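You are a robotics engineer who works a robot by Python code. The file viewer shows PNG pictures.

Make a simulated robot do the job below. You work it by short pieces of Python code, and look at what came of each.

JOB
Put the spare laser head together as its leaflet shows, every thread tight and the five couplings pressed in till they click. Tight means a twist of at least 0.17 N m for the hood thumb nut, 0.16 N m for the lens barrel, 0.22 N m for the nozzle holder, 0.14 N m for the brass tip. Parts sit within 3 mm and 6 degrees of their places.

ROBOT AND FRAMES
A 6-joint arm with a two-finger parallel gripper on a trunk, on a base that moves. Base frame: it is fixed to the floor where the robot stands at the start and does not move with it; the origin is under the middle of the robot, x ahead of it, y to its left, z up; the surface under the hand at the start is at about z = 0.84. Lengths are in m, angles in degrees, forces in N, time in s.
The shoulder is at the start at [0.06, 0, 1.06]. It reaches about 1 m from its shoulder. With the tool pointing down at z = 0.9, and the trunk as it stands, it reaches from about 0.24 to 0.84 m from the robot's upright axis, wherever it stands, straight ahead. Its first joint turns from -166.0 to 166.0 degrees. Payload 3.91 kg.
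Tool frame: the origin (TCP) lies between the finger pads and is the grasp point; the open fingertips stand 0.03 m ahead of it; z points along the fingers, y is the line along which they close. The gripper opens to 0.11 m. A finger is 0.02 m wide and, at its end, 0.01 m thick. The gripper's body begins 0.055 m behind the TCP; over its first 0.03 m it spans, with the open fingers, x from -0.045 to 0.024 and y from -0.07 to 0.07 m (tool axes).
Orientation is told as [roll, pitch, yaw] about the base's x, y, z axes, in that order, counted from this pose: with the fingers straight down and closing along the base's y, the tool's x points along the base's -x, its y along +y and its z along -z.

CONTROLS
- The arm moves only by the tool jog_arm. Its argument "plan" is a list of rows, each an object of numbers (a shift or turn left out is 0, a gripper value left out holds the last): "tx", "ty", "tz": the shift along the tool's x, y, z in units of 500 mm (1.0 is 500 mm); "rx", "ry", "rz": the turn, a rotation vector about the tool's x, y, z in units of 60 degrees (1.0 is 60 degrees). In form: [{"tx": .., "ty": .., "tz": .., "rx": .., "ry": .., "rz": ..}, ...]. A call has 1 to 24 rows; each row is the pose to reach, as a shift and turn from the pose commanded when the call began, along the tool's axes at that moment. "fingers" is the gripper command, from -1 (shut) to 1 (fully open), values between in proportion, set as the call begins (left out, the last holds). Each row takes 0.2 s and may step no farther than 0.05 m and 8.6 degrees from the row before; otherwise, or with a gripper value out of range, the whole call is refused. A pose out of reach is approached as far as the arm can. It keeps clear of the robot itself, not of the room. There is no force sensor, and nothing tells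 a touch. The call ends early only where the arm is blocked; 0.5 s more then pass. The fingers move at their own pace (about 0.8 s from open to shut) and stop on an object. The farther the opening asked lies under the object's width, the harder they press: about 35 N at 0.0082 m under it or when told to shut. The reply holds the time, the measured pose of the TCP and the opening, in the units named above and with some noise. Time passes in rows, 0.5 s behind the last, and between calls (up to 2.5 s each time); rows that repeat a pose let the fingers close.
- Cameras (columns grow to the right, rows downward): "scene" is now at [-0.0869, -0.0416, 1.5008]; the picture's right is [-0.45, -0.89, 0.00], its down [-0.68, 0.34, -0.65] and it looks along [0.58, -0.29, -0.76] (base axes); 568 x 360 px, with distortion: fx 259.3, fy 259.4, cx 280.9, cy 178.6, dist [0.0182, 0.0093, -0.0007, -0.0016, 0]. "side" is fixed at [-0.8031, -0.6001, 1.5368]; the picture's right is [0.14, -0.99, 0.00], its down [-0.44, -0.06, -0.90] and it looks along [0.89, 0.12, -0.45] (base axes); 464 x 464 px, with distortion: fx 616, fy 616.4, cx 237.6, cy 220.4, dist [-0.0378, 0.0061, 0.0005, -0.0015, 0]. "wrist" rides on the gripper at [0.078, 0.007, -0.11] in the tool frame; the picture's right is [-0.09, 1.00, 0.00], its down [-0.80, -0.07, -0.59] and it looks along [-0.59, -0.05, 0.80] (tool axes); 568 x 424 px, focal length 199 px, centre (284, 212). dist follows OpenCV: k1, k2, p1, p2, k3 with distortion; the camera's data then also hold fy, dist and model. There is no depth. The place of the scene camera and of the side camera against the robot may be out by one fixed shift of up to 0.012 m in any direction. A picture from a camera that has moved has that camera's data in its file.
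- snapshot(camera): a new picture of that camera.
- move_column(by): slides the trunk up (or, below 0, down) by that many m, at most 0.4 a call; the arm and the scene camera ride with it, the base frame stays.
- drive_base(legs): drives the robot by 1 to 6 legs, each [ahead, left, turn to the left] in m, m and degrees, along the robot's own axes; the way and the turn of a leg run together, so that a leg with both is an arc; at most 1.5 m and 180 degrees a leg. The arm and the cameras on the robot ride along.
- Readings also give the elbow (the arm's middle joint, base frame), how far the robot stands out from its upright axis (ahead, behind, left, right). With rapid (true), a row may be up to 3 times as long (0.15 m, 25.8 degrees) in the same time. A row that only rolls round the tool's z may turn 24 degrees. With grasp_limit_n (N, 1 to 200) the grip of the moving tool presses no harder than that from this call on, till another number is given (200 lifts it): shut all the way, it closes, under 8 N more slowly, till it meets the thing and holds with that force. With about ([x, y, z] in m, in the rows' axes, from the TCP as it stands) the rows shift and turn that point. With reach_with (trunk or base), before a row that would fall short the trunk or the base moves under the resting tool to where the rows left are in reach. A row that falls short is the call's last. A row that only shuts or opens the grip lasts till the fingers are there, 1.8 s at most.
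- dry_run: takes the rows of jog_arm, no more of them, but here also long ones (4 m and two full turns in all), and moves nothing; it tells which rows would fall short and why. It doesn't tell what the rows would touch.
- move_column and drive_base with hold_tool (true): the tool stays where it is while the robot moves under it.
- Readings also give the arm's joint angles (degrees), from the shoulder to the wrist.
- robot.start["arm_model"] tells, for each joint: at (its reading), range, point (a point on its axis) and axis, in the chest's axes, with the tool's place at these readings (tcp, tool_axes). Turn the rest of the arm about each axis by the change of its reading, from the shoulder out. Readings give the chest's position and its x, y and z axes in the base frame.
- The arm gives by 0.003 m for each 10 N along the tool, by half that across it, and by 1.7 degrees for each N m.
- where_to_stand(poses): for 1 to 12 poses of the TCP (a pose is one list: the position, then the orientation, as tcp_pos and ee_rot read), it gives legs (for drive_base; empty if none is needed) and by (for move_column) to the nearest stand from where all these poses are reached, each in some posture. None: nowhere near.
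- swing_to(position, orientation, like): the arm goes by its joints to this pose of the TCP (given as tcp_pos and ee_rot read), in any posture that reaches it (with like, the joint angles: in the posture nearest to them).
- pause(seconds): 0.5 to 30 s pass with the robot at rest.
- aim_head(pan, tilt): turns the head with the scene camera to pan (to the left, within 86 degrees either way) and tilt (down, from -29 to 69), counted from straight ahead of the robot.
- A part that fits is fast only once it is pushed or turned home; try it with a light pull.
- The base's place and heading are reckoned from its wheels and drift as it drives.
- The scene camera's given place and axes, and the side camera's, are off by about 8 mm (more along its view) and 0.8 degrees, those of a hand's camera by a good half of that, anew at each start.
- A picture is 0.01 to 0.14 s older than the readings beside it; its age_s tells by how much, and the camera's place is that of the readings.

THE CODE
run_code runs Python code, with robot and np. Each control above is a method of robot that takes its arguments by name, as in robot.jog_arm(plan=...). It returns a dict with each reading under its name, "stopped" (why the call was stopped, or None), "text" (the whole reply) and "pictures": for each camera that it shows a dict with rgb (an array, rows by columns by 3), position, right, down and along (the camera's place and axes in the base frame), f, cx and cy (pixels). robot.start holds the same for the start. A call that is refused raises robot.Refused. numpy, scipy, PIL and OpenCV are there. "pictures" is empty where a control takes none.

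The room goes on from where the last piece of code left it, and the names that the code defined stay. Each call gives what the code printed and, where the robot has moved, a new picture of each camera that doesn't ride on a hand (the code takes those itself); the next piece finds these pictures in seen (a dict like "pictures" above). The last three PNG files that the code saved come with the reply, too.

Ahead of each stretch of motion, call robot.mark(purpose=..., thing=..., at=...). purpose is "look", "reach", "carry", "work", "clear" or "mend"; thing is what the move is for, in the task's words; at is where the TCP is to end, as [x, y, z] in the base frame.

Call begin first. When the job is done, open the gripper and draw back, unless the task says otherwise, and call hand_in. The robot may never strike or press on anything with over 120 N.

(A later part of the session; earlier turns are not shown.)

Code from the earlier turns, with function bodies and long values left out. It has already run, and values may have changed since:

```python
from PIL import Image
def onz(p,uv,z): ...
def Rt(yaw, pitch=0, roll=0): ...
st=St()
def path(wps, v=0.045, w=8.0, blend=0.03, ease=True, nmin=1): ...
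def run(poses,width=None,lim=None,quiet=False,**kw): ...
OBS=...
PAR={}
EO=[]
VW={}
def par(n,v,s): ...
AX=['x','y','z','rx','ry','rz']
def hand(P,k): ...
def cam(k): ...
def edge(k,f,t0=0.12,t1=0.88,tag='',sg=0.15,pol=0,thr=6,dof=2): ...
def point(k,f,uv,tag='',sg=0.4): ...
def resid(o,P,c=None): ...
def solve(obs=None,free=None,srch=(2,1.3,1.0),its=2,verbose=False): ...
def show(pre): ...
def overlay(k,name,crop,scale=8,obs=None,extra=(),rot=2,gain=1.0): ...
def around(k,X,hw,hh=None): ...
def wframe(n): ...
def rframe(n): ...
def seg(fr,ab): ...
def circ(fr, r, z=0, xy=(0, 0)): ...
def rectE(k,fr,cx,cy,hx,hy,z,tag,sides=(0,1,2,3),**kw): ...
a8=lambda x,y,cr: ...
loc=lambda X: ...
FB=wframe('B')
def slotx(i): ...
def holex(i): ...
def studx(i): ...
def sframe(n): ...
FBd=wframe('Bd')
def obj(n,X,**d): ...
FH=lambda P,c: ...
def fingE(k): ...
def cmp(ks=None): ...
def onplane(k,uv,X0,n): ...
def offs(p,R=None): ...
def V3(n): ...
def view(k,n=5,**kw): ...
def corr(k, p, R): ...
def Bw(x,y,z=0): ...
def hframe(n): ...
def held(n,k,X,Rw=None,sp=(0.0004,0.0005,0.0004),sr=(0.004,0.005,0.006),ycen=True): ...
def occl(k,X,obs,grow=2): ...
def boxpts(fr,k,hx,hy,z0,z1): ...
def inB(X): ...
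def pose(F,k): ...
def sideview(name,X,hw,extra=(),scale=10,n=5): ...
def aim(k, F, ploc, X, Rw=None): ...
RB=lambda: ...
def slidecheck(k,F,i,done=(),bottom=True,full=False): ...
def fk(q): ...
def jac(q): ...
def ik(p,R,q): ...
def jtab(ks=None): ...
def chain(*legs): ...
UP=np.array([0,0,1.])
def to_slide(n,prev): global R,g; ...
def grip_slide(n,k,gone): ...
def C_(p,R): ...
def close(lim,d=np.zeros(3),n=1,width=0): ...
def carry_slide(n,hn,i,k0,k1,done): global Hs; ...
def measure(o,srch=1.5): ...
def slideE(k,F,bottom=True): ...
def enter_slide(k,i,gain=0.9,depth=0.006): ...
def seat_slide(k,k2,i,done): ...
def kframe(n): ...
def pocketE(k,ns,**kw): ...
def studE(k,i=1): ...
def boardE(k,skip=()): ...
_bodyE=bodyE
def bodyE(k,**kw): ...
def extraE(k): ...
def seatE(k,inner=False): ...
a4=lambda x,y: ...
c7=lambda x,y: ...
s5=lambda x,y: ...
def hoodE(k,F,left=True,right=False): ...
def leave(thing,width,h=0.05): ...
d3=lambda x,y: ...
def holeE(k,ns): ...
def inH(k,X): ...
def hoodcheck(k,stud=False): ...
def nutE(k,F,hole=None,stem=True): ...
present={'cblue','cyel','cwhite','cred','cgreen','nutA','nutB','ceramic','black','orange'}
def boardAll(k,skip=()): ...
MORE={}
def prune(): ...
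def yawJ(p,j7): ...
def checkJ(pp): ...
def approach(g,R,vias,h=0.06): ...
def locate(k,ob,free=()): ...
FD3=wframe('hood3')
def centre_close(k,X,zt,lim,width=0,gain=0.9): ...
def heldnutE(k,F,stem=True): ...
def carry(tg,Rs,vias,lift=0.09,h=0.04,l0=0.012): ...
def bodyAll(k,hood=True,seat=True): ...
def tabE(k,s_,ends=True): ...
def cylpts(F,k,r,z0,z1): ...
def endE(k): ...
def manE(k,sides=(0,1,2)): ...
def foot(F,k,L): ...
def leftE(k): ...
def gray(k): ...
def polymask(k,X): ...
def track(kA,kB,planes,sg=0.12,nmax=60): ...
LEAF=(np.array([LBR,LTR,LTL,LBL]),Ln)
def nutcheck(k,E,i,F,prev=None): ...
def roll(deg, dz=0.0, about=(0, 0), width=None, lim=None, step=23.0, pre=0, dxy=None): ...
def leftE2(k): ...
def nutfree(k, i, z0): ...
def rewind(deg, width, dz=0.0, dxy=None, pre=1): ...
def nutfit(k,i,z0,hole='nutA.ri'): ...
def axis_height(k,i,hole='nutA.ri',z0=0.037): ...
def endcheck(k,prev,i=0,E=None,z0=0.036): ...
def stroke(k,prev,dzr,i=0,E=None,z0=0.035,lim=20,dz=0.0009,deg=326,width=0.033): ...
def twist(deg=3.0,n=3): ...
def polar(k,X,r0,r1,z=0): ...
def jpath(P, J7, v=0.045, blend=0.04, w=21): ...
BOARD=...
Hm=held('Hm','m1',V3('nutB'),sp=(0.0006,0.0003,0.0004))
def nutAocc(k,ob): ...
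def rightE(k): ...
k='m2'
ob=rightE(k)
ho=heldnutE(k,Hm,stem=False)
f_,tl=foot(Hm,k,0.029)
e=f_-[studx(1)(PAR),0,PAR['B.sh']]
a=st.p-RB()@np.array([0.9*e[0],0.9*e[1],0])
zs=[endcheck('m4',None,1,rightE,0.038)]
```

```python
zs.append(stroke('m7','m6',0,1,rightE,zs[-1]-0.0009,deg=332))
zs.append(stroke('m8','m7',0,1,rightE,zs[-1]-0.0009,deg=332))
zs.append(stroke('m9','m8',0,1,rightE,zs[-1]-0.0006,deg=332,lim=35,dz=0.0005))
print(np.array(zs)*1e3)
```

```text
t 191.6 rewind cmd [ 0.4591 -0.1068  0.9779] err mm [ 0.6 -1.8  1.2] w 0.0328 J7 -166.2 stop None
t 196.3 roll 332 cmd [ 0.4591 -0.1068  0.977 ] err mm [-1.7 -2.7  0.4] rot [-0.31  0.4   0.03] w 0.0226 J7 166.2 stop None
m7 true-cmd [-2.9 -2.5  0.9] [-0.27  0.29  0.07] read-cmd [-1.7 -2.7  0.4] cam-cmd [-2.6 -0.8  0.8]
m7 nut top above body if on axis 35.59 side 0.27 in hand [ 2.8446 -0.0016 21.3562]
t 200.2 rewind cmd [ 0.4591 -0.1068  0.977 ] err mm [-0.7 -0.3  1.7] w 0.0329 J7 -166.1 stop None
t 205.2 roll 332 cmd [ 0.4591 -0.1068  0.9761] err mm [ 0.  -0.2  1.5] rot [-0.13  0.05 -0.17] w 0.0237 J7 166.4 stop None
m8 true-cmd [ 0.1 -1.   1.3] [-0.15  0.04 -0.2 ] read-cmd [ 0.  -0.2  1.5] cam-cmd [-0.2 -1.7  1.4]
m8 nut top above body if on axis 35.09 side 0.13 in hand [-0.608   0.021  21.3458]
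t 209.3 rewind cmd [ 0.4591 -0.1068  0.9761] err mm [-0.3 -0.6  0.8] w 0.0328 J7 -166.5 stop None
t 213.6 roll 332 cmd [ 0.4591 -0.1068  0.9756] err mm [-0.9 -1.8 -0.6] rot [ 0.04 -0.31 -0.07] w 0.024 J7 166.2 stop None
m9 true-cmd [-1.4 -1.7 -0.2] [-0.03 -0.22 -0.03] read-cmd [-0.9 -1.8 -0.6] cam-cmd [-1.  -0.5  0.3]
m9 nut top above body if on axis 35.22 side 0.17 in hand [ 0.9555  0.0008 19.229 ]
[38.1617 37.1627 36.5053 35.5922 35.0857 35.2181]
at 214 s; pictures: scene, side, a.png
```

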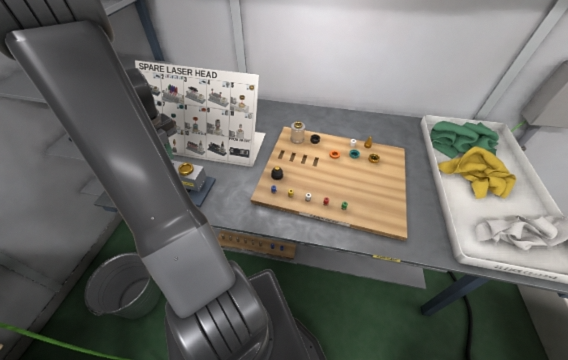

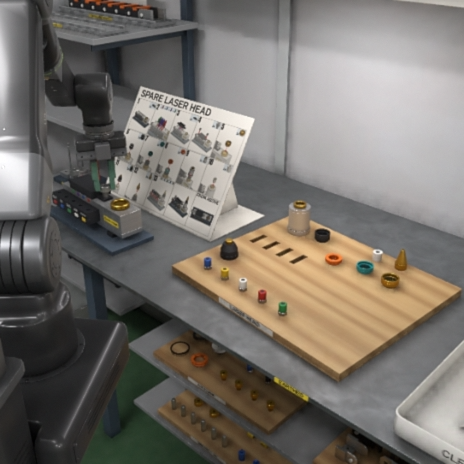

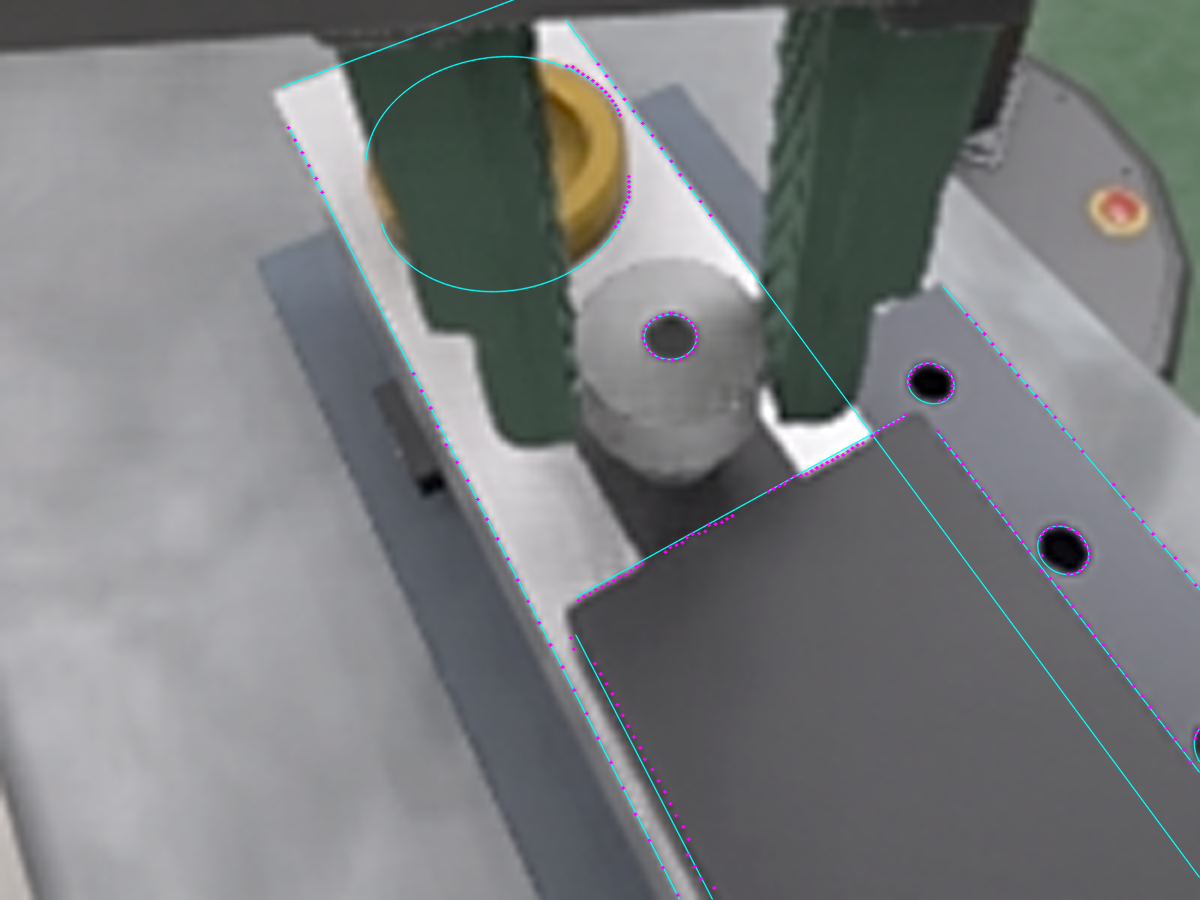

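```python
F=obj('gold',V3('p_gold')+[0,0,.002],ro=.019,h=.012); F=obj('teal',V3('p_teal')+[0,0,.002],ro=.018,h=.009)
def ringE(k,F,n,bot=True):
    ob=[edge(k,circ(F,n+'.ro'),-0.22,0.22,n+'_t',sg=0.2)]
    if bot: ob.append(edge(k,circ(F,n+'.ro',lambda P:-P[n+'.h']),0.3,0.7,n+'_b',sg=0.25))
    return ob
ob=[]
for k in('d0','d1'): ob+=ringE(k,rframe('gold'),'gold')
for k in('d0','d1','d2','b0'): ob+=ringE(k,rframe('teal'),'teal')
for k in('d2','u0'): ob+=ringE(k,rframe('orange'),'orange')
for n in('gold','teal'):
    ob.append(point('side',lambda P,t,c,n=n:np.array([rframe(n)(P,c)[0]]*len(t)),OBS['side'][n],n,0.7))
solve(ob,lambda n:n.startswith(('gold.','teal.','orange.h')),srch=(5,3,2,1)); solve(srch=(1,))
for n in('gold','black','teal','orange','Bd.z','m.'): show(n)
ims=[overlay(k,None,around(k,V3(n)-[0,0,.005],48),7,gain=1.3)[:660,:660] for k,n in(('d1','gold'),('r0','black'),('d2','teal'),('d2','orange'))]
ims=[np.pad(i,((0,660-i.shape[0]),(0,660-i.shape[1]),(0,0))) for i in ims]
Image.fromarray(np.vstack([np.hstack(ims[:2]),np.hstack(ims[2:])])).save('a.png')
ims=[]
for n in('gold','black','teal','orange'):
    F=rframe(n); ims.append(overlay('side',None,around('side',V3(n)-[0,0,.007],15),20,obs=[],extra=[circ(F,n+'.ro'),circ(F,n+'.ro',-PAR[n+'.h']),circ(F,0.015,PAR['Bd.z']-PAR[n+'.z'])])[:580,:580])
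Image.fromarray(np.vstack([np.hstack(ims[:2]),np.hstack(ims[2:])])).save('b.png')
```

```text
gold.x=266.33(0.47) gold.y=-755.03(0.41) gold.z=885.62(0.83) gold.ro=16.58(0.19) gold.h=5.70(0.66)
black.x=443.31(0.23) black.y=-619.97(0.20) black.z=879.84(0.28) black.ro=17.85(0.07) black.ri=11.50(0.00) black.h=15.15(0.25)
teal.x=319.14(0.24) teal.y=-711.33(0.26) teal.z=873.30(0.35) teal.ro=17.86(0.14) teal.h=9.23(0.50)
orange.x=346.29(0.20) orange.y=-646.21(0.22) orange.z=871.16(0.33) orange.ro=17.77(0.10) orange.ri=10.98(0.10) orange.h=1.31(0.57)
Bd.z=858.91(0.21)
m.x=1.30(0.12) m.y=-1.60(0.12) m.z=0.30(0.18) m.rx=0.55(0.02) m.ry=-0.13(0.02) m.rz=0.32(0.02)
at 214 s; pictures: a.png, b.png
```

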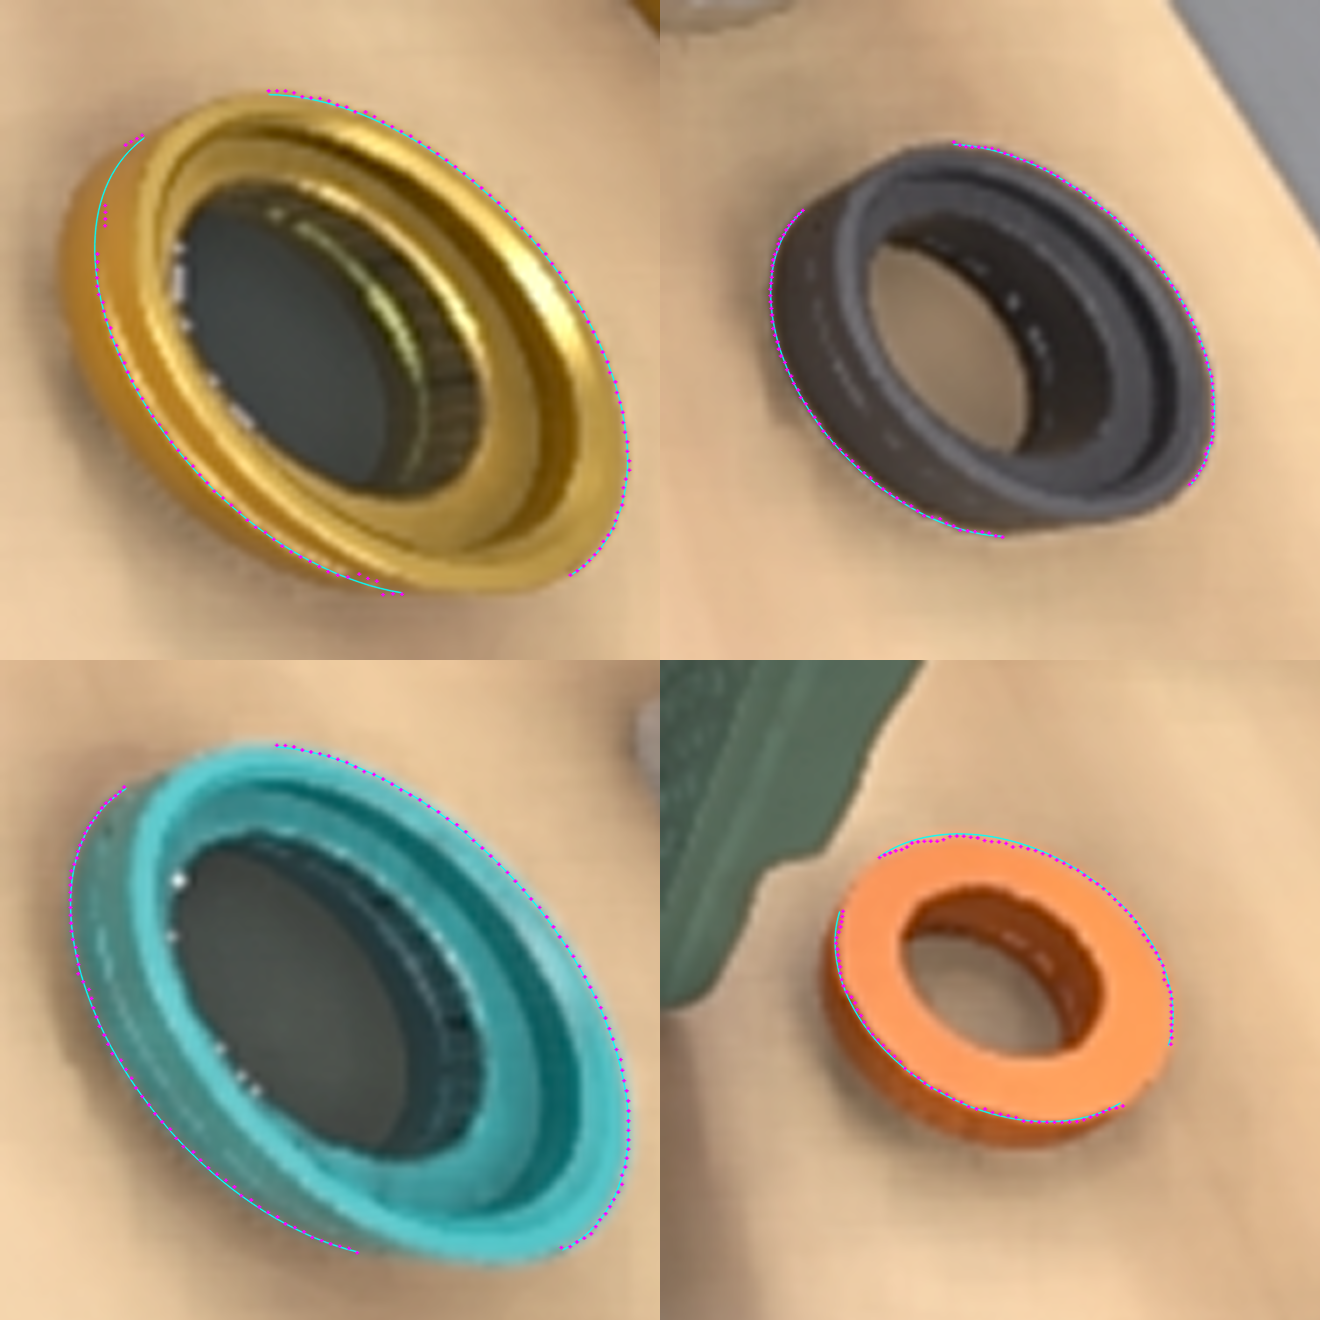

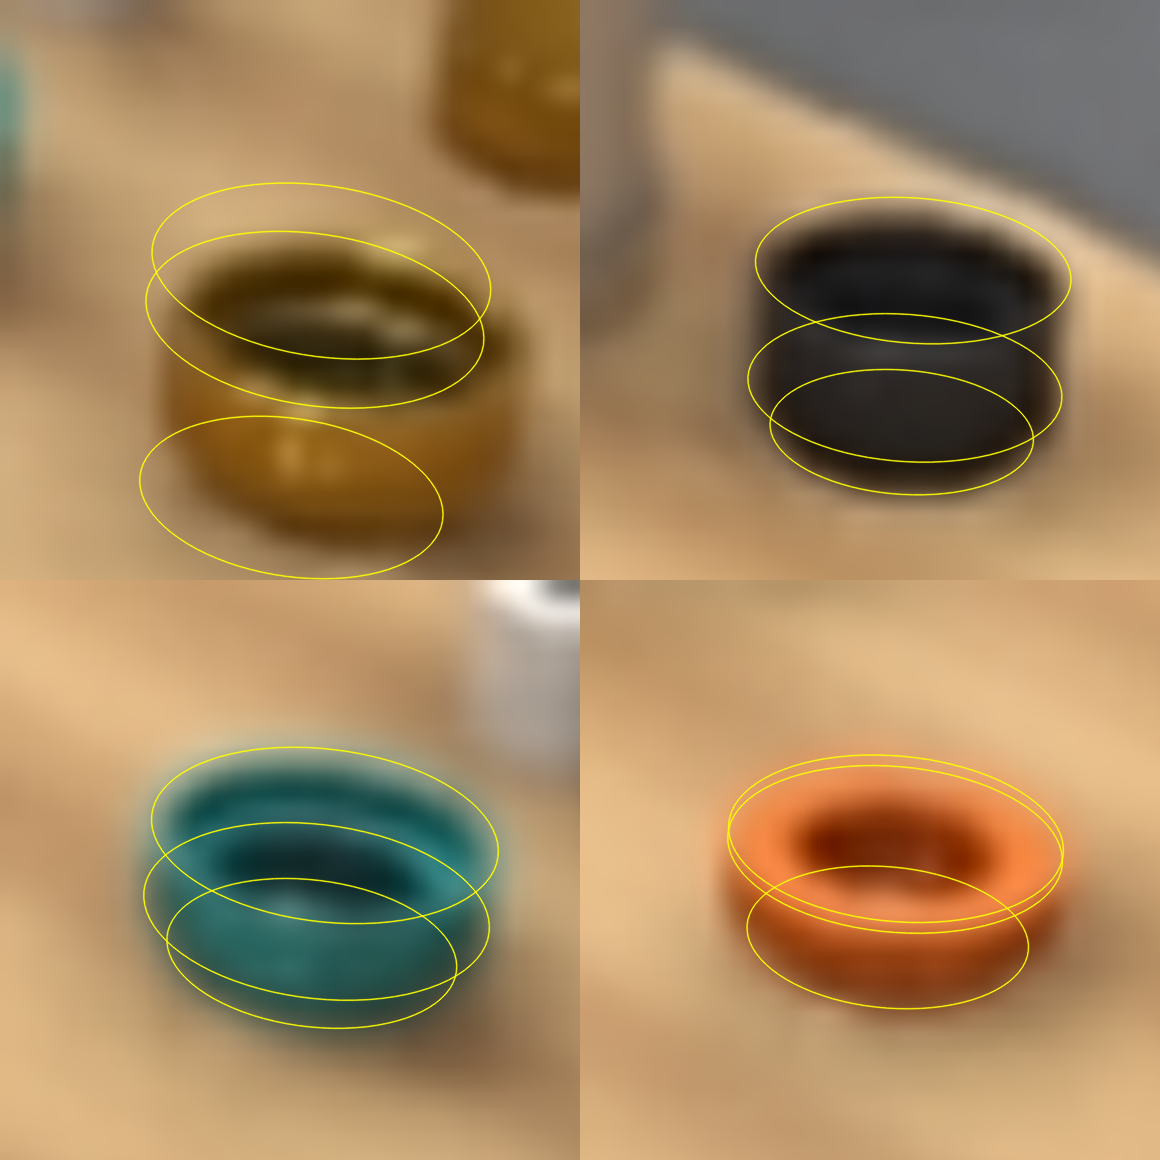

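```python
par('gold.ro',0.01785,0.0001);par('gold.h',0.012,0.001);par('gold.z',0.876,0.001);par('orange.h',0.007,0.0005)
X=onz(cam('d1'),d3(1352,513),0.876); PAR['gold.x'],PAR['gold.y']=X[:2]; print(X)
ob=[o for o in EO if o['tag'].startswith(('gold','orange_b'))]
for o in ob:
    if o['tag']=='orange_b': o['pol']=1
solve(ob,lambda n:n.startswith(('gold.','orange.h')),srch=(3,2,1)); solve(srch=(1,))
for n in('gold','orange'): show(n)
ims=[overlay(k,None,around(k,V3(n)-[0,0,.005],48),7,gain=1.3)[:660,:660] for k,n in(('d1','gold'),('d0','gold'),('d2','orange'))]
ims=[np.pad(i,((0,660-i.shape[0]),(0,660-i.shape[1]),(0,0))) for i in ims]
Image.fromarray(np.hstack(ims)).save('a.png')
present|={'gold','teal'}; MORE['gold']=lambda k,F:ringE(k,F,'gold'); MORE['teal']=lambda k,F:ringE(k,F,'teal')
```

```text
[ 0.2693 -0.7588  0.876 ]
gold.x=269.26(0.43) gold.y=-758.61(0.38) gold.z=875.66(0.61) gold.ro=17.80(0.08) gold.h=11.20(0.61)
orange.x=346.22(0.20) orange.y=-646.20(0.22) orange.z=870.84(0.30) orange.ro=17.94(0.08) orange.ri=10.88(0.10) orange.h=7.26(0.39)
at 214 s; pictures: a.png
```

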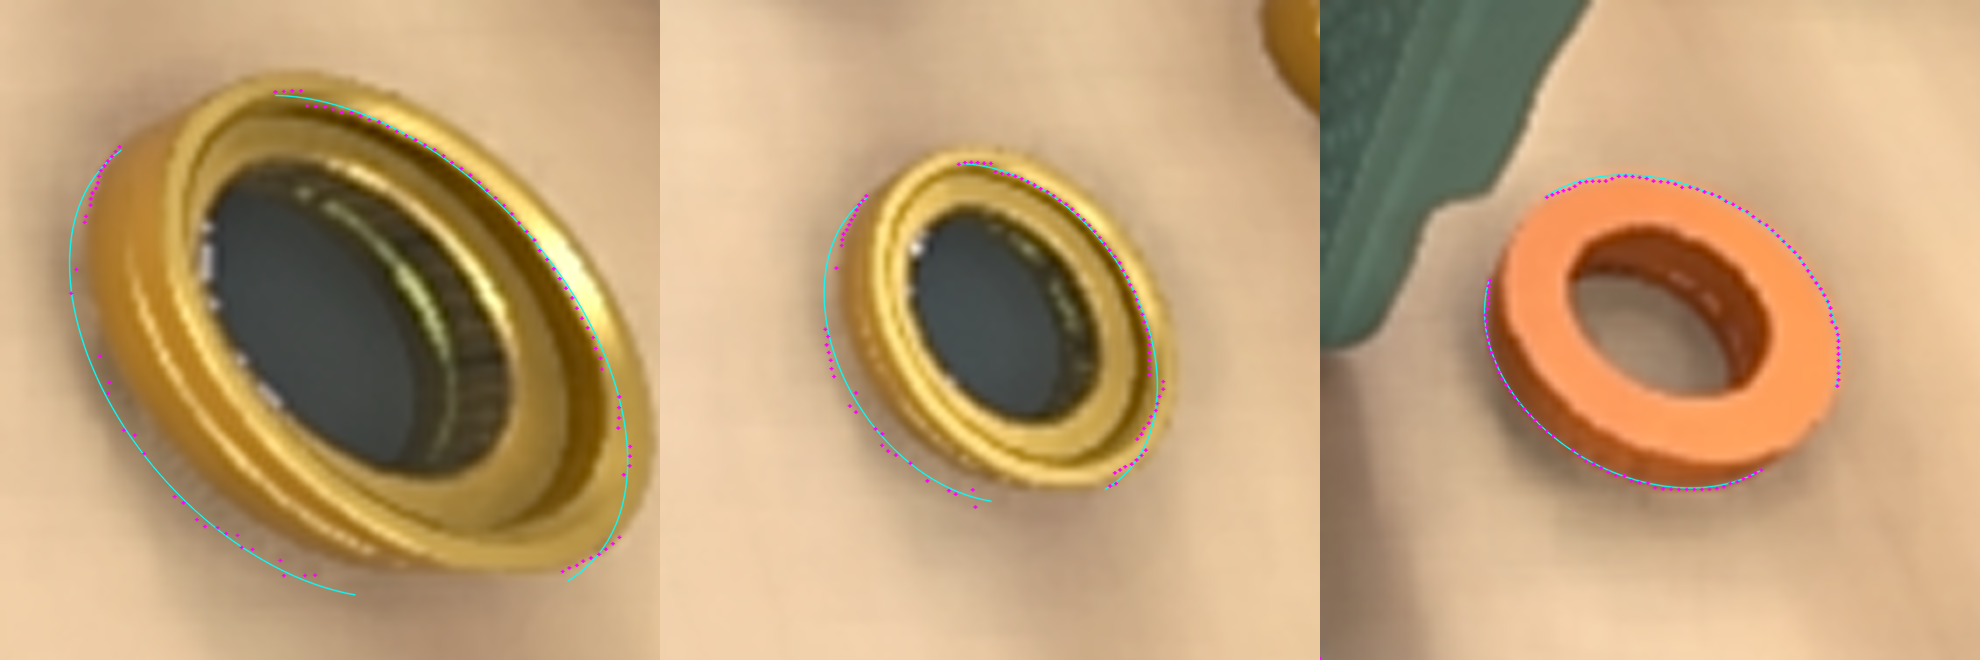

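```python
X=X+np.array([0.0019,-0.0015,0]); PAR['gold.x'],PAR['gold.y']=X[:2]; PAR['gold.z']=0.876;PAR['gold.h']=0.012
ob=[o for o in EO if o['tag'].startswith(('gold_'))]
for o in ob: o['chroma']=True;o['thr']=3
solve(ob+[o for o in EO if o['tag']=='gold'],lambda n:n.startswith(('gold.',)),srch=(1.5,1,1)); show('gold')
ims=[overlay(k,None,around(k,V3(n)-[0,0,.005],48),7,gain=1.3)[:660,:660] for k,n in(('d1','gold'),('d0','gold'))]
Image.fromarray(np.hstack(ims)).save('b.png')
def chromaE(ob):
    for o in ob: o['chroma']=True;o['thr']=3
    return ob
MORE['gold']=lambda k,F:chromaE(ringE(k,F,'gold'))
robot.mark(purpose='clear',thing='hood thumb nut',at=(st.p+0.04*UP).tolist())
p0=st.p.copy(); run([(p0,st.R),(p0+0.001*UP,st.R),(p0+0.006*UP,st.R),(p0+0.02*UP,st.R),(p0+0.04*UP,st.R)],width=0.052)
g=V3('gold')+0.0215*UP; R=Rt(51.3); j=-ik(g,R,[45,50,60,0,60,-95])[0]-51.3
robot.mark(purpose='reach',thing='gold lens ring',at=g.tolist())
P=[[0.36,-0.30,1.02],[0.31,-0.52,1.0],C_(g+0.07*UP,R)[0],C_(g+0.016*UP,R)[0]]
pp=checkJ(chain(lambda:jpath(P,[80,-10,j,j]),lambda:path([C_(g,R)],v=0.008,ease=False)))
run(pp,rapid=True)
view('a0'); ob=boardAll('a0'); locate('a0',ob)
print(inH('a0',V3('gold'))*1e3); overlay('a0','a.png',(0,0,568,270),3);
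```

```text
gold.x=272.72(0.29) gold.y=-759.93(0.23) gold.z=874.90(0.45) gold.ro=17.83(0.08) gold.h=11.99(0.48)
t 215.4 cmd [ 0.4591 -0.1068  1.0156] err mm [-2.7  0.8  1.2] rot [-0.   -0.22 -0.07] w 0.0518 J7 166.4 stop None
rows 20 J7 -108.0 156.0 J3 min 46.0
t 220.5 cmd [ 0.2732 -0.7596  0.896 ] err mm [-1.5 -0.9  1.5] rot [ 0.16 -0.12  0.1 ] w 0.0518 J7 -107.7 stop None
a0 true-cmd [-1.3 -0.5  1.8] [ 0.08 -0.08 -0.01] read-cmd [-1.5 -0.9  1.5] cam-cmd [-1.1 -0.9  2.5]
[-0.612  -0.4677 22.8554]
at 221 s; pictures: scene, side, b.png, a.png
```

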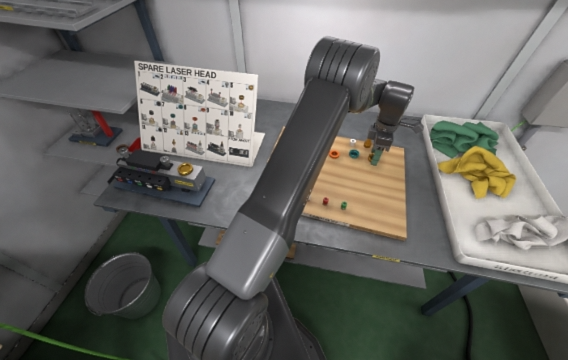

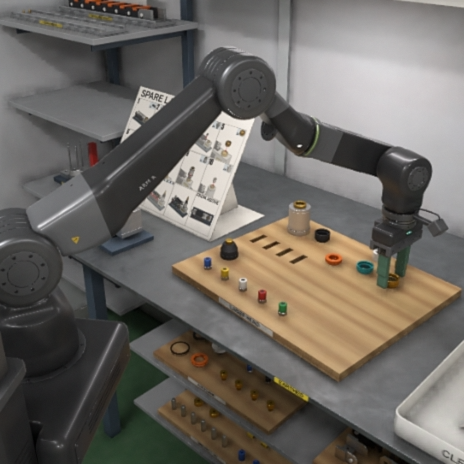

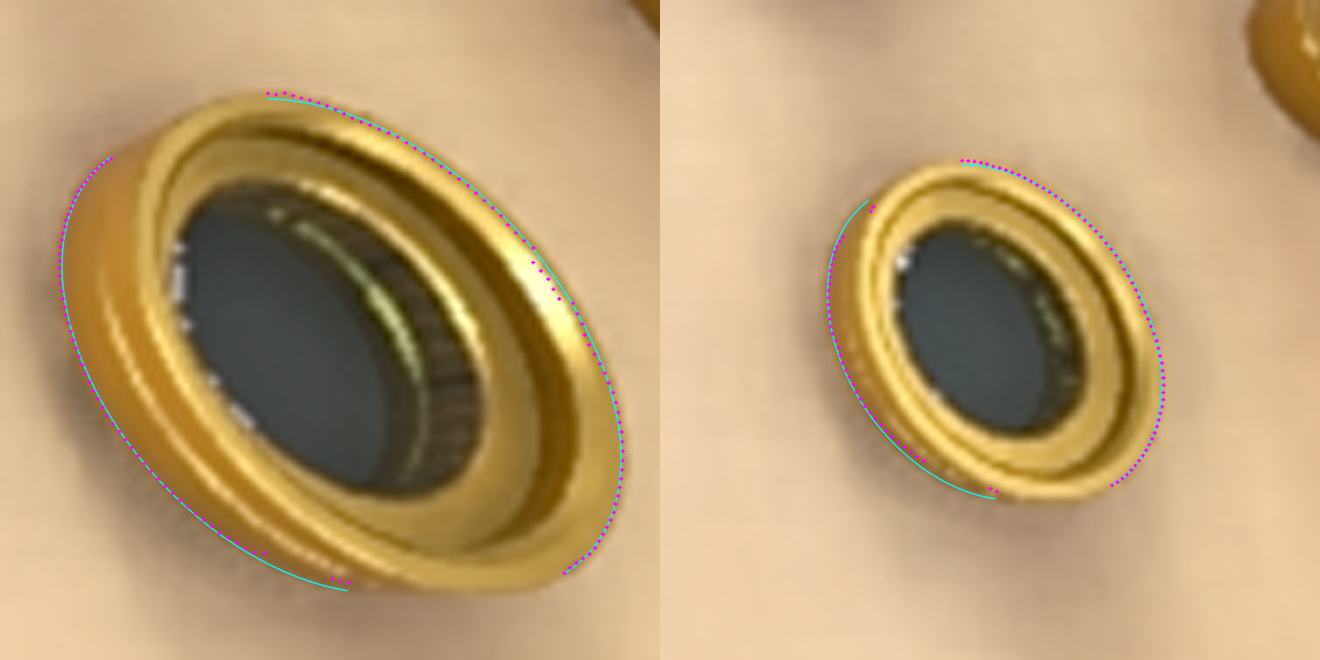

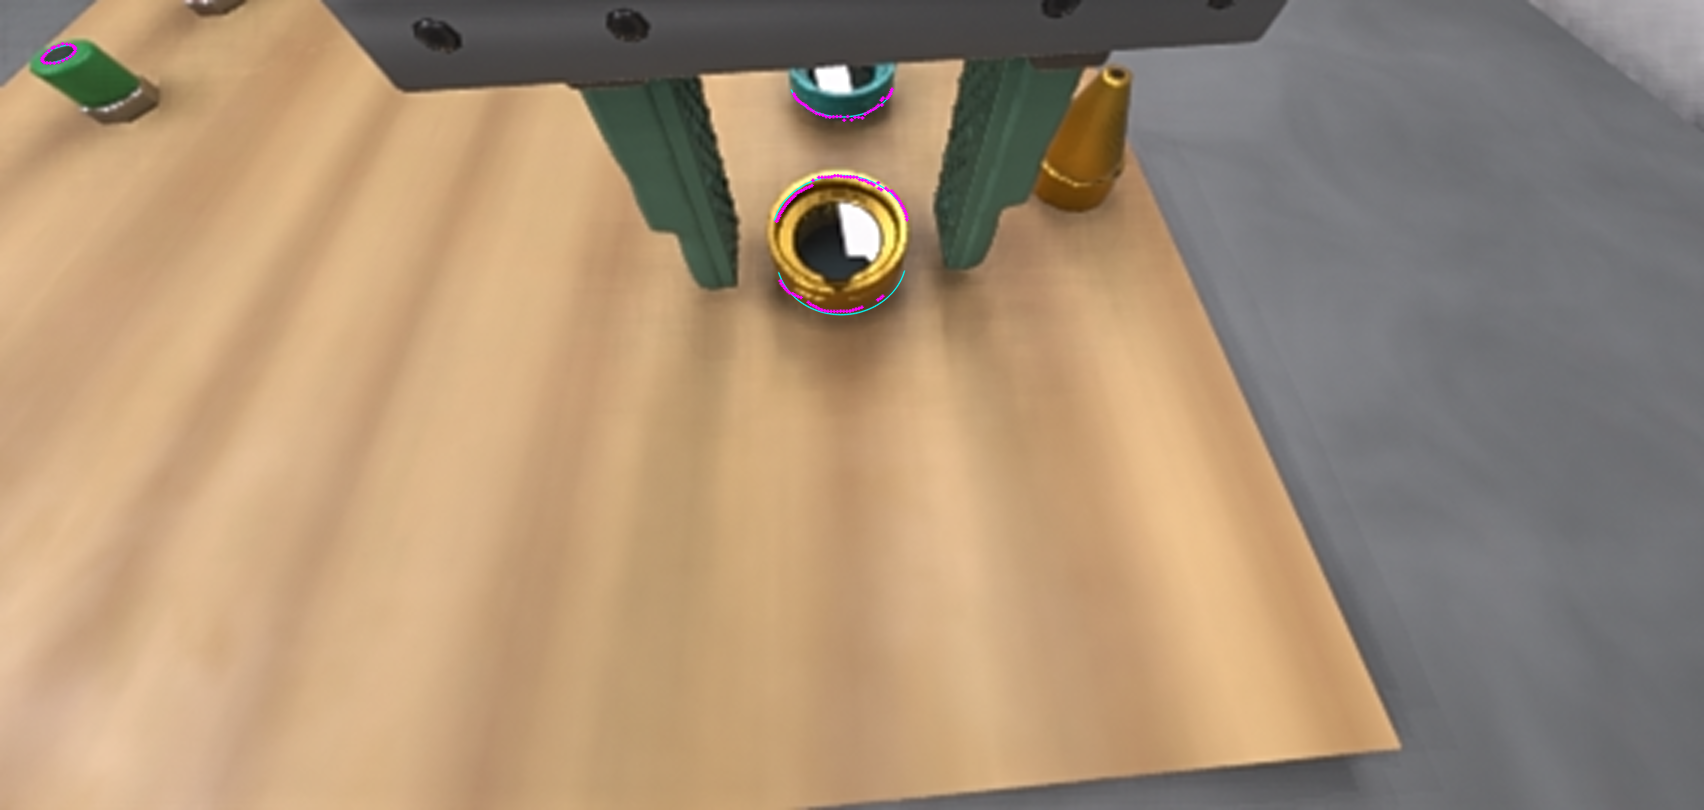

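```python
EO[:]=[o for o in EO if o['k']!='a0']
for a in AX: PAR['a0.'+a]=0
Xc=onz(cam('a0'),d3(1401,746),PAR['Bd.z']); o_,R_=FBd(PAR,None); l=R_.T@(Xc-o_); print(l)
par('Bd.d',-l[1],0.004); par('Bd.w',-l[0],0.004)
def bedgeE(k,sides='BR'):
    ob=[]
    if 'B' in sides: ob.append(edge(k,seg(FBd,lambda P:[[0,-P['Bd.d'],0],[-P['Bd.w'],-P['Bd.d'],0]]),0.02,0.98,'boardB',sg=0.25))
    if 'R' in sides: ob.append(edge(k,seg(FBd,lambda P:[[-P['Bd.w'],-P['Bd.d'],0],[-P['Bd.w'],0,0]]),0.02,0.98,'boardR',sg=0.25))
    if 'F' in sides: ob.append(edge(k,seg(FBd,lambda P:[[0,0,0],[-P['Bd.w'],0,0]]),0.02,0.98,'boardF',sg=0.25))
    return ob
ob=[]
for k in('d0','d1','d2','u0','b1'): ob+=bedgeE(k,'B')
for k in('d0','d1','d2'): ob+=bedgeE(k,'F')
ob+=bedgeE('m0','R')
solve(ob,lambda n:n in('Bd.d','Bd.w'),srch=(4,2,1)); show('Bd')
ob=bedgeE('a0')+holeE('a0',['cgreen']); locate('a0',ob)
X=onz(cam('a0'),d3(838,231),0.876); print(X,V3('gold'))
PAR['gold.x'],PAR['gold.y']=X[:2];PAR['gold.z']=0.876
og=ringE('a0',rframe('gold'),'gold'); solve(og,lambda n:n in('gold.x','gold.y'),srch=(1.5,1)); show('gold')
ims=[overlay(k,None,around(k,V3('gold')-[0,0,.005],hw),s_,gain=1.2)[:700,:700] for k,hw,s_ in(('a0',32,11),('d1',51,7))]
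Image.fromarray(np.hstack(ims)).save('b.png')
```

```text
[-0.4601 -0.3794  0.    ]
Bd.x=283.58(0.19) Bd.y=-306.93(0.22) Bd.z=858.92(0.21) Bd.a=49.93(0.04) Bd.d=379.52(0.11) Bd.w=459.37(0.10)
a0 true-cmd [-0.8 -0.3  1.8] [ 0.09 -0.09  0.11] read-cmd [-1.5 -0.9  1.5] cam-cmd [-1.1 -0.7  2.5]
[ 0.2721 -0.7598  0.876 ] [ 0.2727 -0.7599  0.8749]
gold.x=272.53(0.22) gold.y=-760.32(0.23) gold.z=876.00(0.45) gold.ro=17.83(0.08) gold.h=11.99(0.48)
at 221 s; pictures: b.png
```

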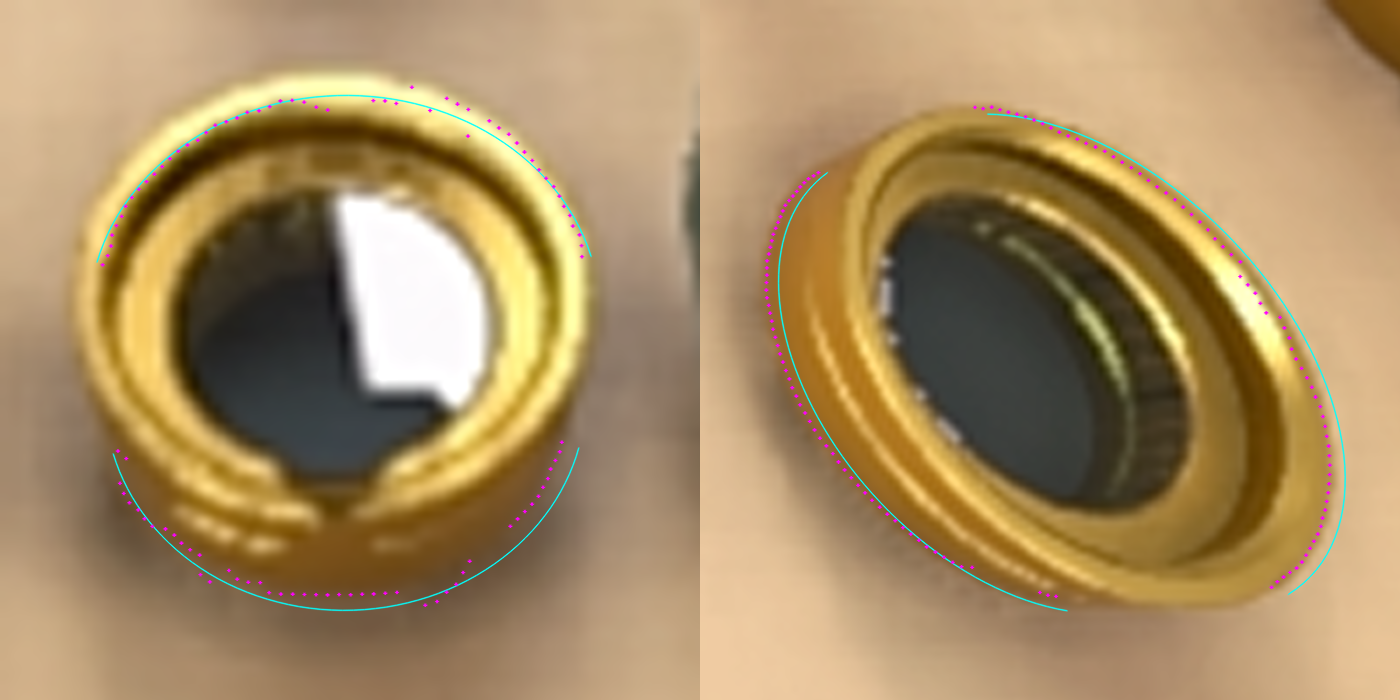

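```python
Rh=hand(PAR,'a0')[1]; X=V3('gold')-Rh[:,0]*0.0014+Rh[:,1]*0.0008; PAR['gold.x'],PAR['gold.y']=X[:2]
chromaE(og)
ob=[o for o in EO if o['tag'].startswith('gold') or o['k'] in('a0',)]
solve(ob,lambda n:n.startswith(('gold.','a0.')),srch=(1,1)); solve(srch=(1,)); show('gold'); cmp(['a0'])
print(inH('a0',V3('gold'))*1e3)
ims=[overlay(k,None,around(k,V3('gold')-[0,0,.005],hw),s_,gain=1.2)[:700,:700] for k,hw,s_ in(('a0',32,11),('d1',51,7))]
Image.fromarray(np.hstack(ims)).save('b.png')
```

```text
gold.x=272.24(0.30) gold.y=-759.26(0.27) gold.z=876.31(0.37) gold.ro=17.83(0.08) gold.h=11.61(0.44)
a0 true-cmd [-1.  -0.7  1.6] [ 0.13 -0.06  0.05] read-cmd [-1.5 -0.9  1.5] cam-cmd [-1.2 -0.7  2.5]
[-0.7951  0.609  21.3222]
at 221 s; pictures: b.png
```

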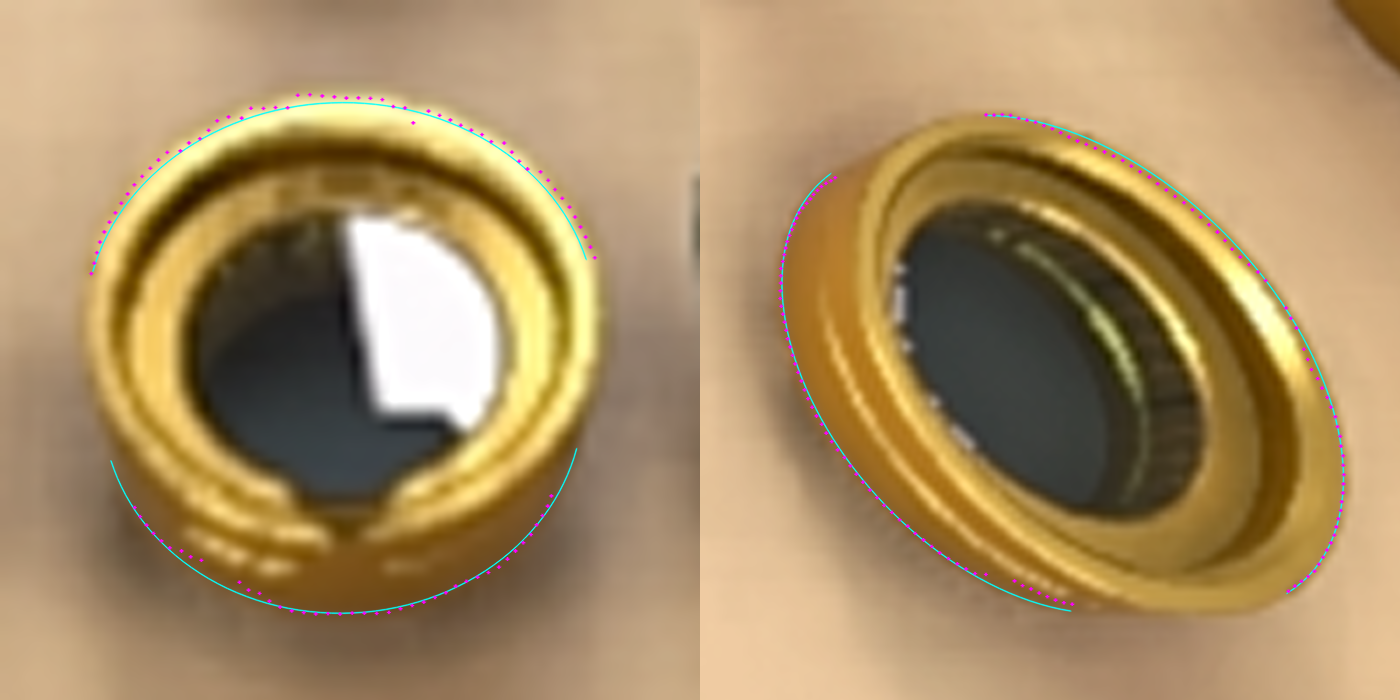

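```python
def heldringE(k,F,n,chroma=False):
    ob=ringE(k,F,n); ob[0]['t0'],ob[0]['t1']=-0.17,0.17; ob[1]['t0'],ob[1]['t1']=0.33,0.67
    if chroma: chromaE(ob)
    for o in ob:o['nomask']=True
    return ob
def grab_ring(n,hn,k0,k1,zt,extra=lambda k:[],chroma=False,lim=15):
    r=centre_close(k0,V3(n),zt,lim); assert 0.033<r['gripper_width']<0.0375
    view(k1); present.discard(n); ob=boardAll(k1)+extra(k1); solve(ob,lambda m:m.startswith(k1+'.'),srch=(3,2,1))
    ob+=track(k0,k1,[BOARD],sg=0.2); solve(ob,lambda m:m.startswith(k1+'.'),srch=(1,)); prune(); cmp([k1]); VW[k1]['contact']=True
    F=held(hn,k1,V3(n),sp=(0.0006,0.0003,0.0003)); show(hn)
    ho=heldringE(k1,F,n,chroma); solve(ho,lambda m:m.startswith(hn+'.'),srch=(1.5,1)); show(hn)
    overlay(k1,'b.png',(245,155,335,225),8,gain=1.2); return F
def carry_ring(hn,thing,ztop,vias,lift=0.07):
    Rs=Rt(np.degrees(PAR['B.a'])); tg=Bw('B.c',0,ztop+0.009)-Rs@V3(hn)
    robot.mark(purpose='carry',thing=thing,at=(tg-0.009*UP).tolist())
    run(checkJ(carry(tg,Rs,[(np.array(v),Rs) for v in vias],lift=lift,h=0.035)))
Ha=grab_ring('gold','Ha','a0','a1',0.0213,bedgeE,True)
carry_ring('Ha','gold lens ring',0.023,[[0.33,-0.40,1.01]])
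def seatAll(k,seat=True):
    ob=_bodyE(k,slots=(),sides=(1,2,3))+manE(k,(1,2))
    occl(k,boxpts(FD3,k,.051,.027,.0155,-.005),ob,1)
    if seat: ob+=[edge(k,circ(FB,'B.ro',0,('B.c',0)),0.27,0.73,'seat_b',sg=0.3)]
    return ob
view('a2'); ob=seatAll('a2'); occl('a2',cylpts(Ha,'a2',.018,0,-.012),ob); locate('a2',ob)
ho=heldringE('a2',Ha,'gold',True)
overlay('a2','a.png',(200,80,380,250),7,gain=1.2,extra=[circ(FB,'B.ro',0.0105,('B.c',0)),circ(FB,0.0153,0.011,('B.c',0))]);
```

```text
t 222.0 cmd [ 0.2732 -0.7587  0.896 ] err mm [ 0.7 -1.   0.8] rot [ 0.03  0.36 -0.  ] w 0.0353 J7 -107.2 stop None
a1 true-cmd [0.4 0.3 1.3] [-0.11  0.32  0.  ] read-cmd [ 0.7 -1.   0.8] cam-cmd [0.3 0.7 1. ]
Ha.x=1.42(0.00) Ha.y=0.00(0.00) Ha.z=20.99(0.00) Ha.rx=0.00(0.00) Ha.ry=-0.28(0.00) Ha.rz=0.00(0.00)
Ha.x=1.26(0.21) Ha.y=0.00(0.18) Ha.z=20.92(0.27) Ha.rx=-0.01(0.23) Ha.ry=-0.30(0.28) Ha.rz=-0.00(0.34)
rows 20 J7 -107.0 -43.0 J3 min 46.0
t 227.2 cmd [ 0.4224 -0.1536  0.9734] err mm [-0.4  1.6  0.6] rot [ 0.25  0.31 -0.02] w 0.0353 J7 -43.5 stop None
a2 true-cmd [-0.4  0.8  0.2] [0.18 0.27 0.01] read-cmd [-0.4  1.6  0.6] cam-cmd [-0.6  0.5  0.5]
at 227 s; pictures: scene, side, b.png, a.png
```

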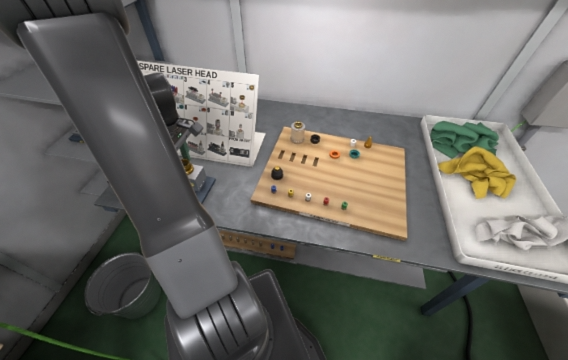

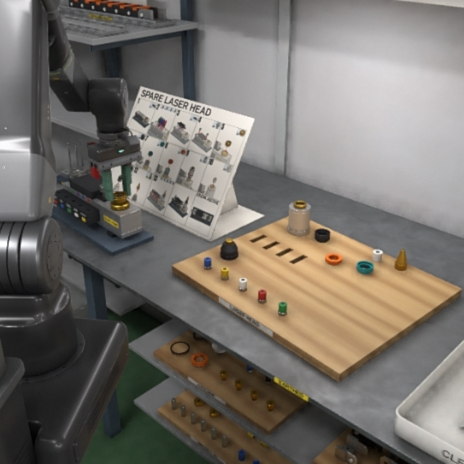

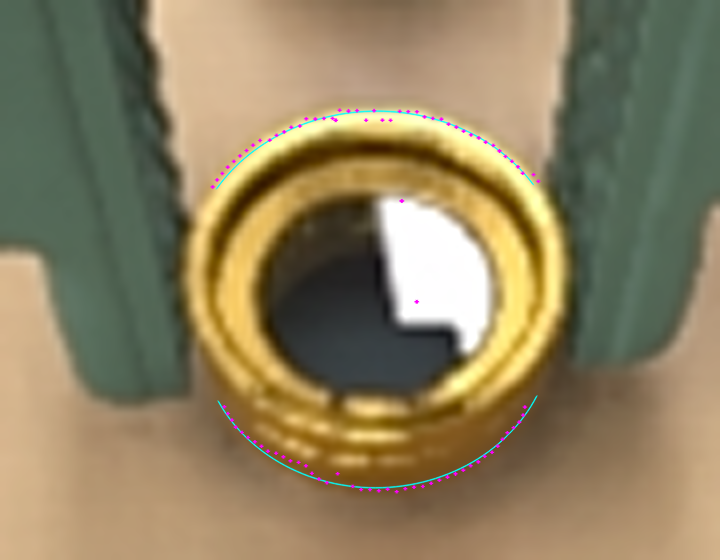

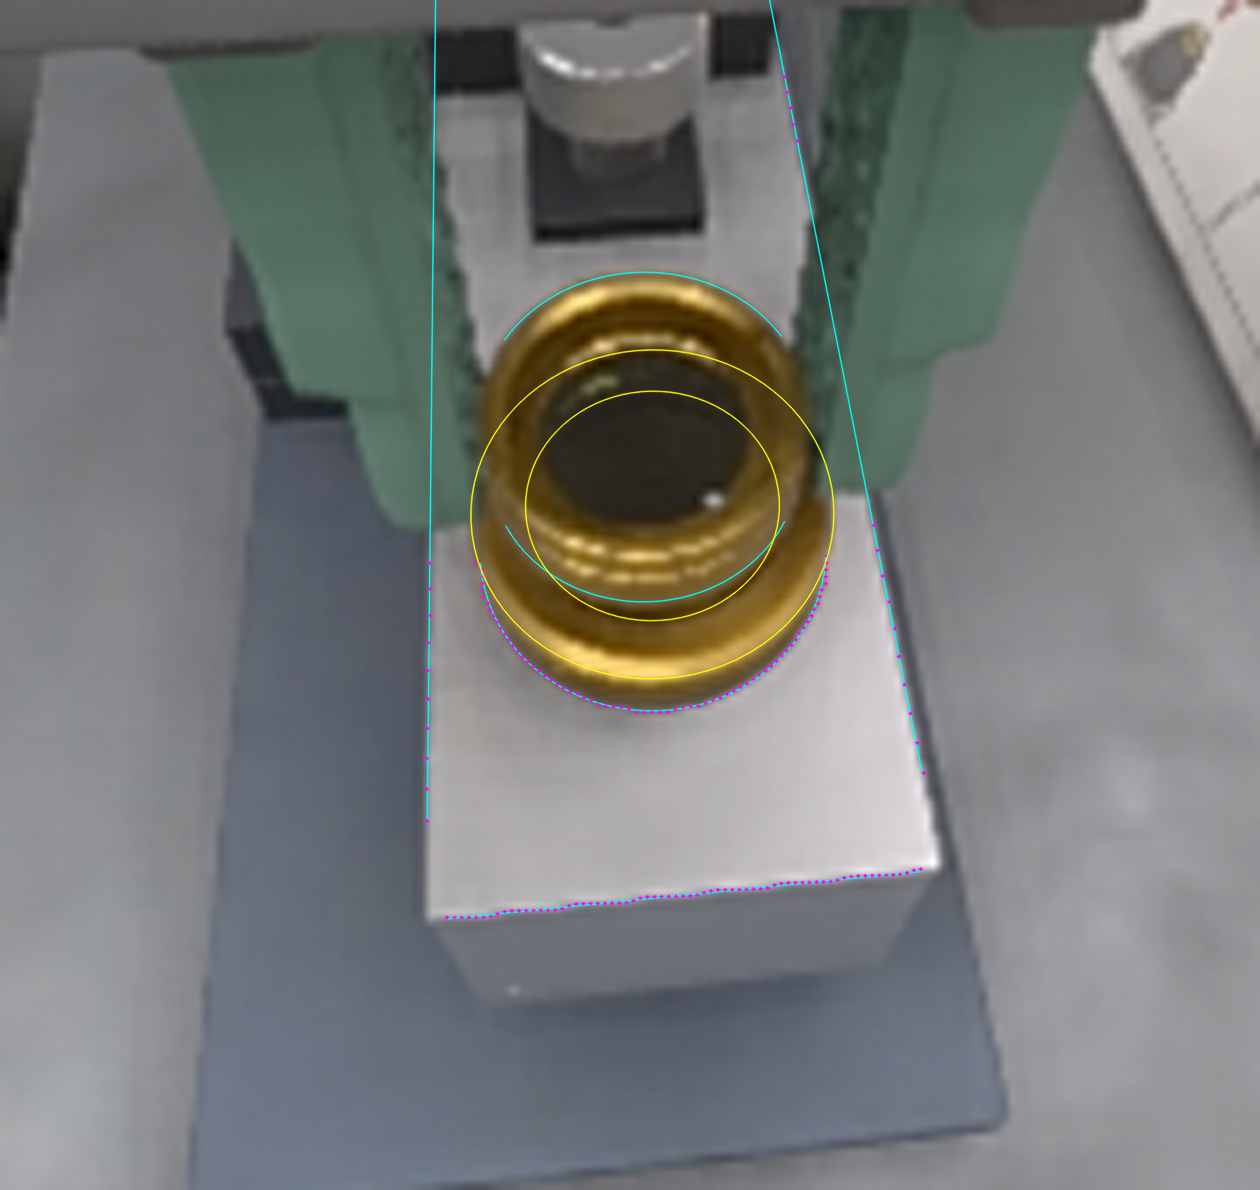

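```python
EO[:]=[o for o in EO if not any(o is h for h in ho)]
def rtabE(k):
    ob=[edge(k,seg(FD3,lambda P:[[-P['D.tx'],-P['D.ty'],-P['D.t']],[-P['D.tx'],P['D.ty'],-P['D.t']]]),0.1,0.9,'tab_eb',sg=0.4)]
    for y_ in(-1,1): ob.append(edge(k,seg(FD3,lambda P,y_=y_:[[-P['D.tx'],y_*P['D.ty'],0],[-.064,y_*P['D.ty'],0]]),0.05,0.95,'ht_s',sg=0.4))
    return ob
def ringoff(k,F):
    o_,R_=pose(F,k); e=inB(o_)-[PAR['B.c'],0,0]; print(k,'ring top vs seat axis',e*1e3,'tilt',np.round(np.degrees((RB().T@R_[:,2])[:2]),2)); return e
ob+=rtabE('a2'); locate('a2',ob); e=ringoff('a2',Ha)
def lower(e,zgoal,gain=0.9,first=0.003,step=0.002):
    a=st.p-RB()@np.array([gain*e[0],gain*e[1],0]); D=e[2]-zgoal
    zs=[first*0.3,first*0.7]+list(np.linspace(first,D,max(int(np.ceil((D-first)/step)),1)+1)[1:])
    return run([(a-UP*z,st.R) for z in zs])
def ringcheck(k,prev,F,n,chroma=False,E=None):
    view(k); ob=(E or seatAll)(k)+rtabE(k); occl(k,cylpts(F,k,.018,0,-PAR[n+'.h']),ob); solve(ob,lambda m:m.startswith(k+'.'),srch=(3,2,1))
    if prev: ob+=track(prev,k,[LEAF]); solve(ob,lambda m:m.startswith(k+'.'),srch=(1,))
    prune(); cmp([k]); ho=heldringE(k,F,n,chroma)
    for o in ho: measure(o,1.5)
    print('held residuals',[np.round(np.median(resid(o,PAR)),2) for o in ho if o['t'] is not None]); EO[:]=[o for o in EO if not any(o is h for h in ho)]
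    overlay(k,'a.png',(210,100,370,250),6,obs=ob+ho,gain=1.2); return ringoff(k,F)
r=lower(e,0.0215)
e=ringcheck('a3','a2',Ha,'gold',True)
```

```text
a2 true-cmd [-0.4  0.8  0.3] [0.18 0.27 0.02] read-cmd [-0.4  1.6  0.6] cam-cmd [-0.6  0.5  0.5]
a2 ring top vs seat axis [ 0.9205  0.6918 31.8531] tilt [-0.28 -0.33]
t 228.6 cmd [ 0.4224 -0.1546  0.963 ] err mm [-1.7  0.8  3.2] rot [ 0.34  0.11 -0.02] w 0.0352 J7 -43.7 stop None
a3 true-cmd [-0.7  0.5  3.2] [0.27 0.1  0.02] read-cmd [-1.7  0.8  3.2] cam-cmd [-1.3  0.4  2.7]
held residuals [np.float64(0.4), np.float64(1.74)]
a3 ring top vs seat axis [-0.2964  0.0901 24.4183] tilt [-0.45 -0.25]
at 229 s; pictures: scene, side, a.png
```

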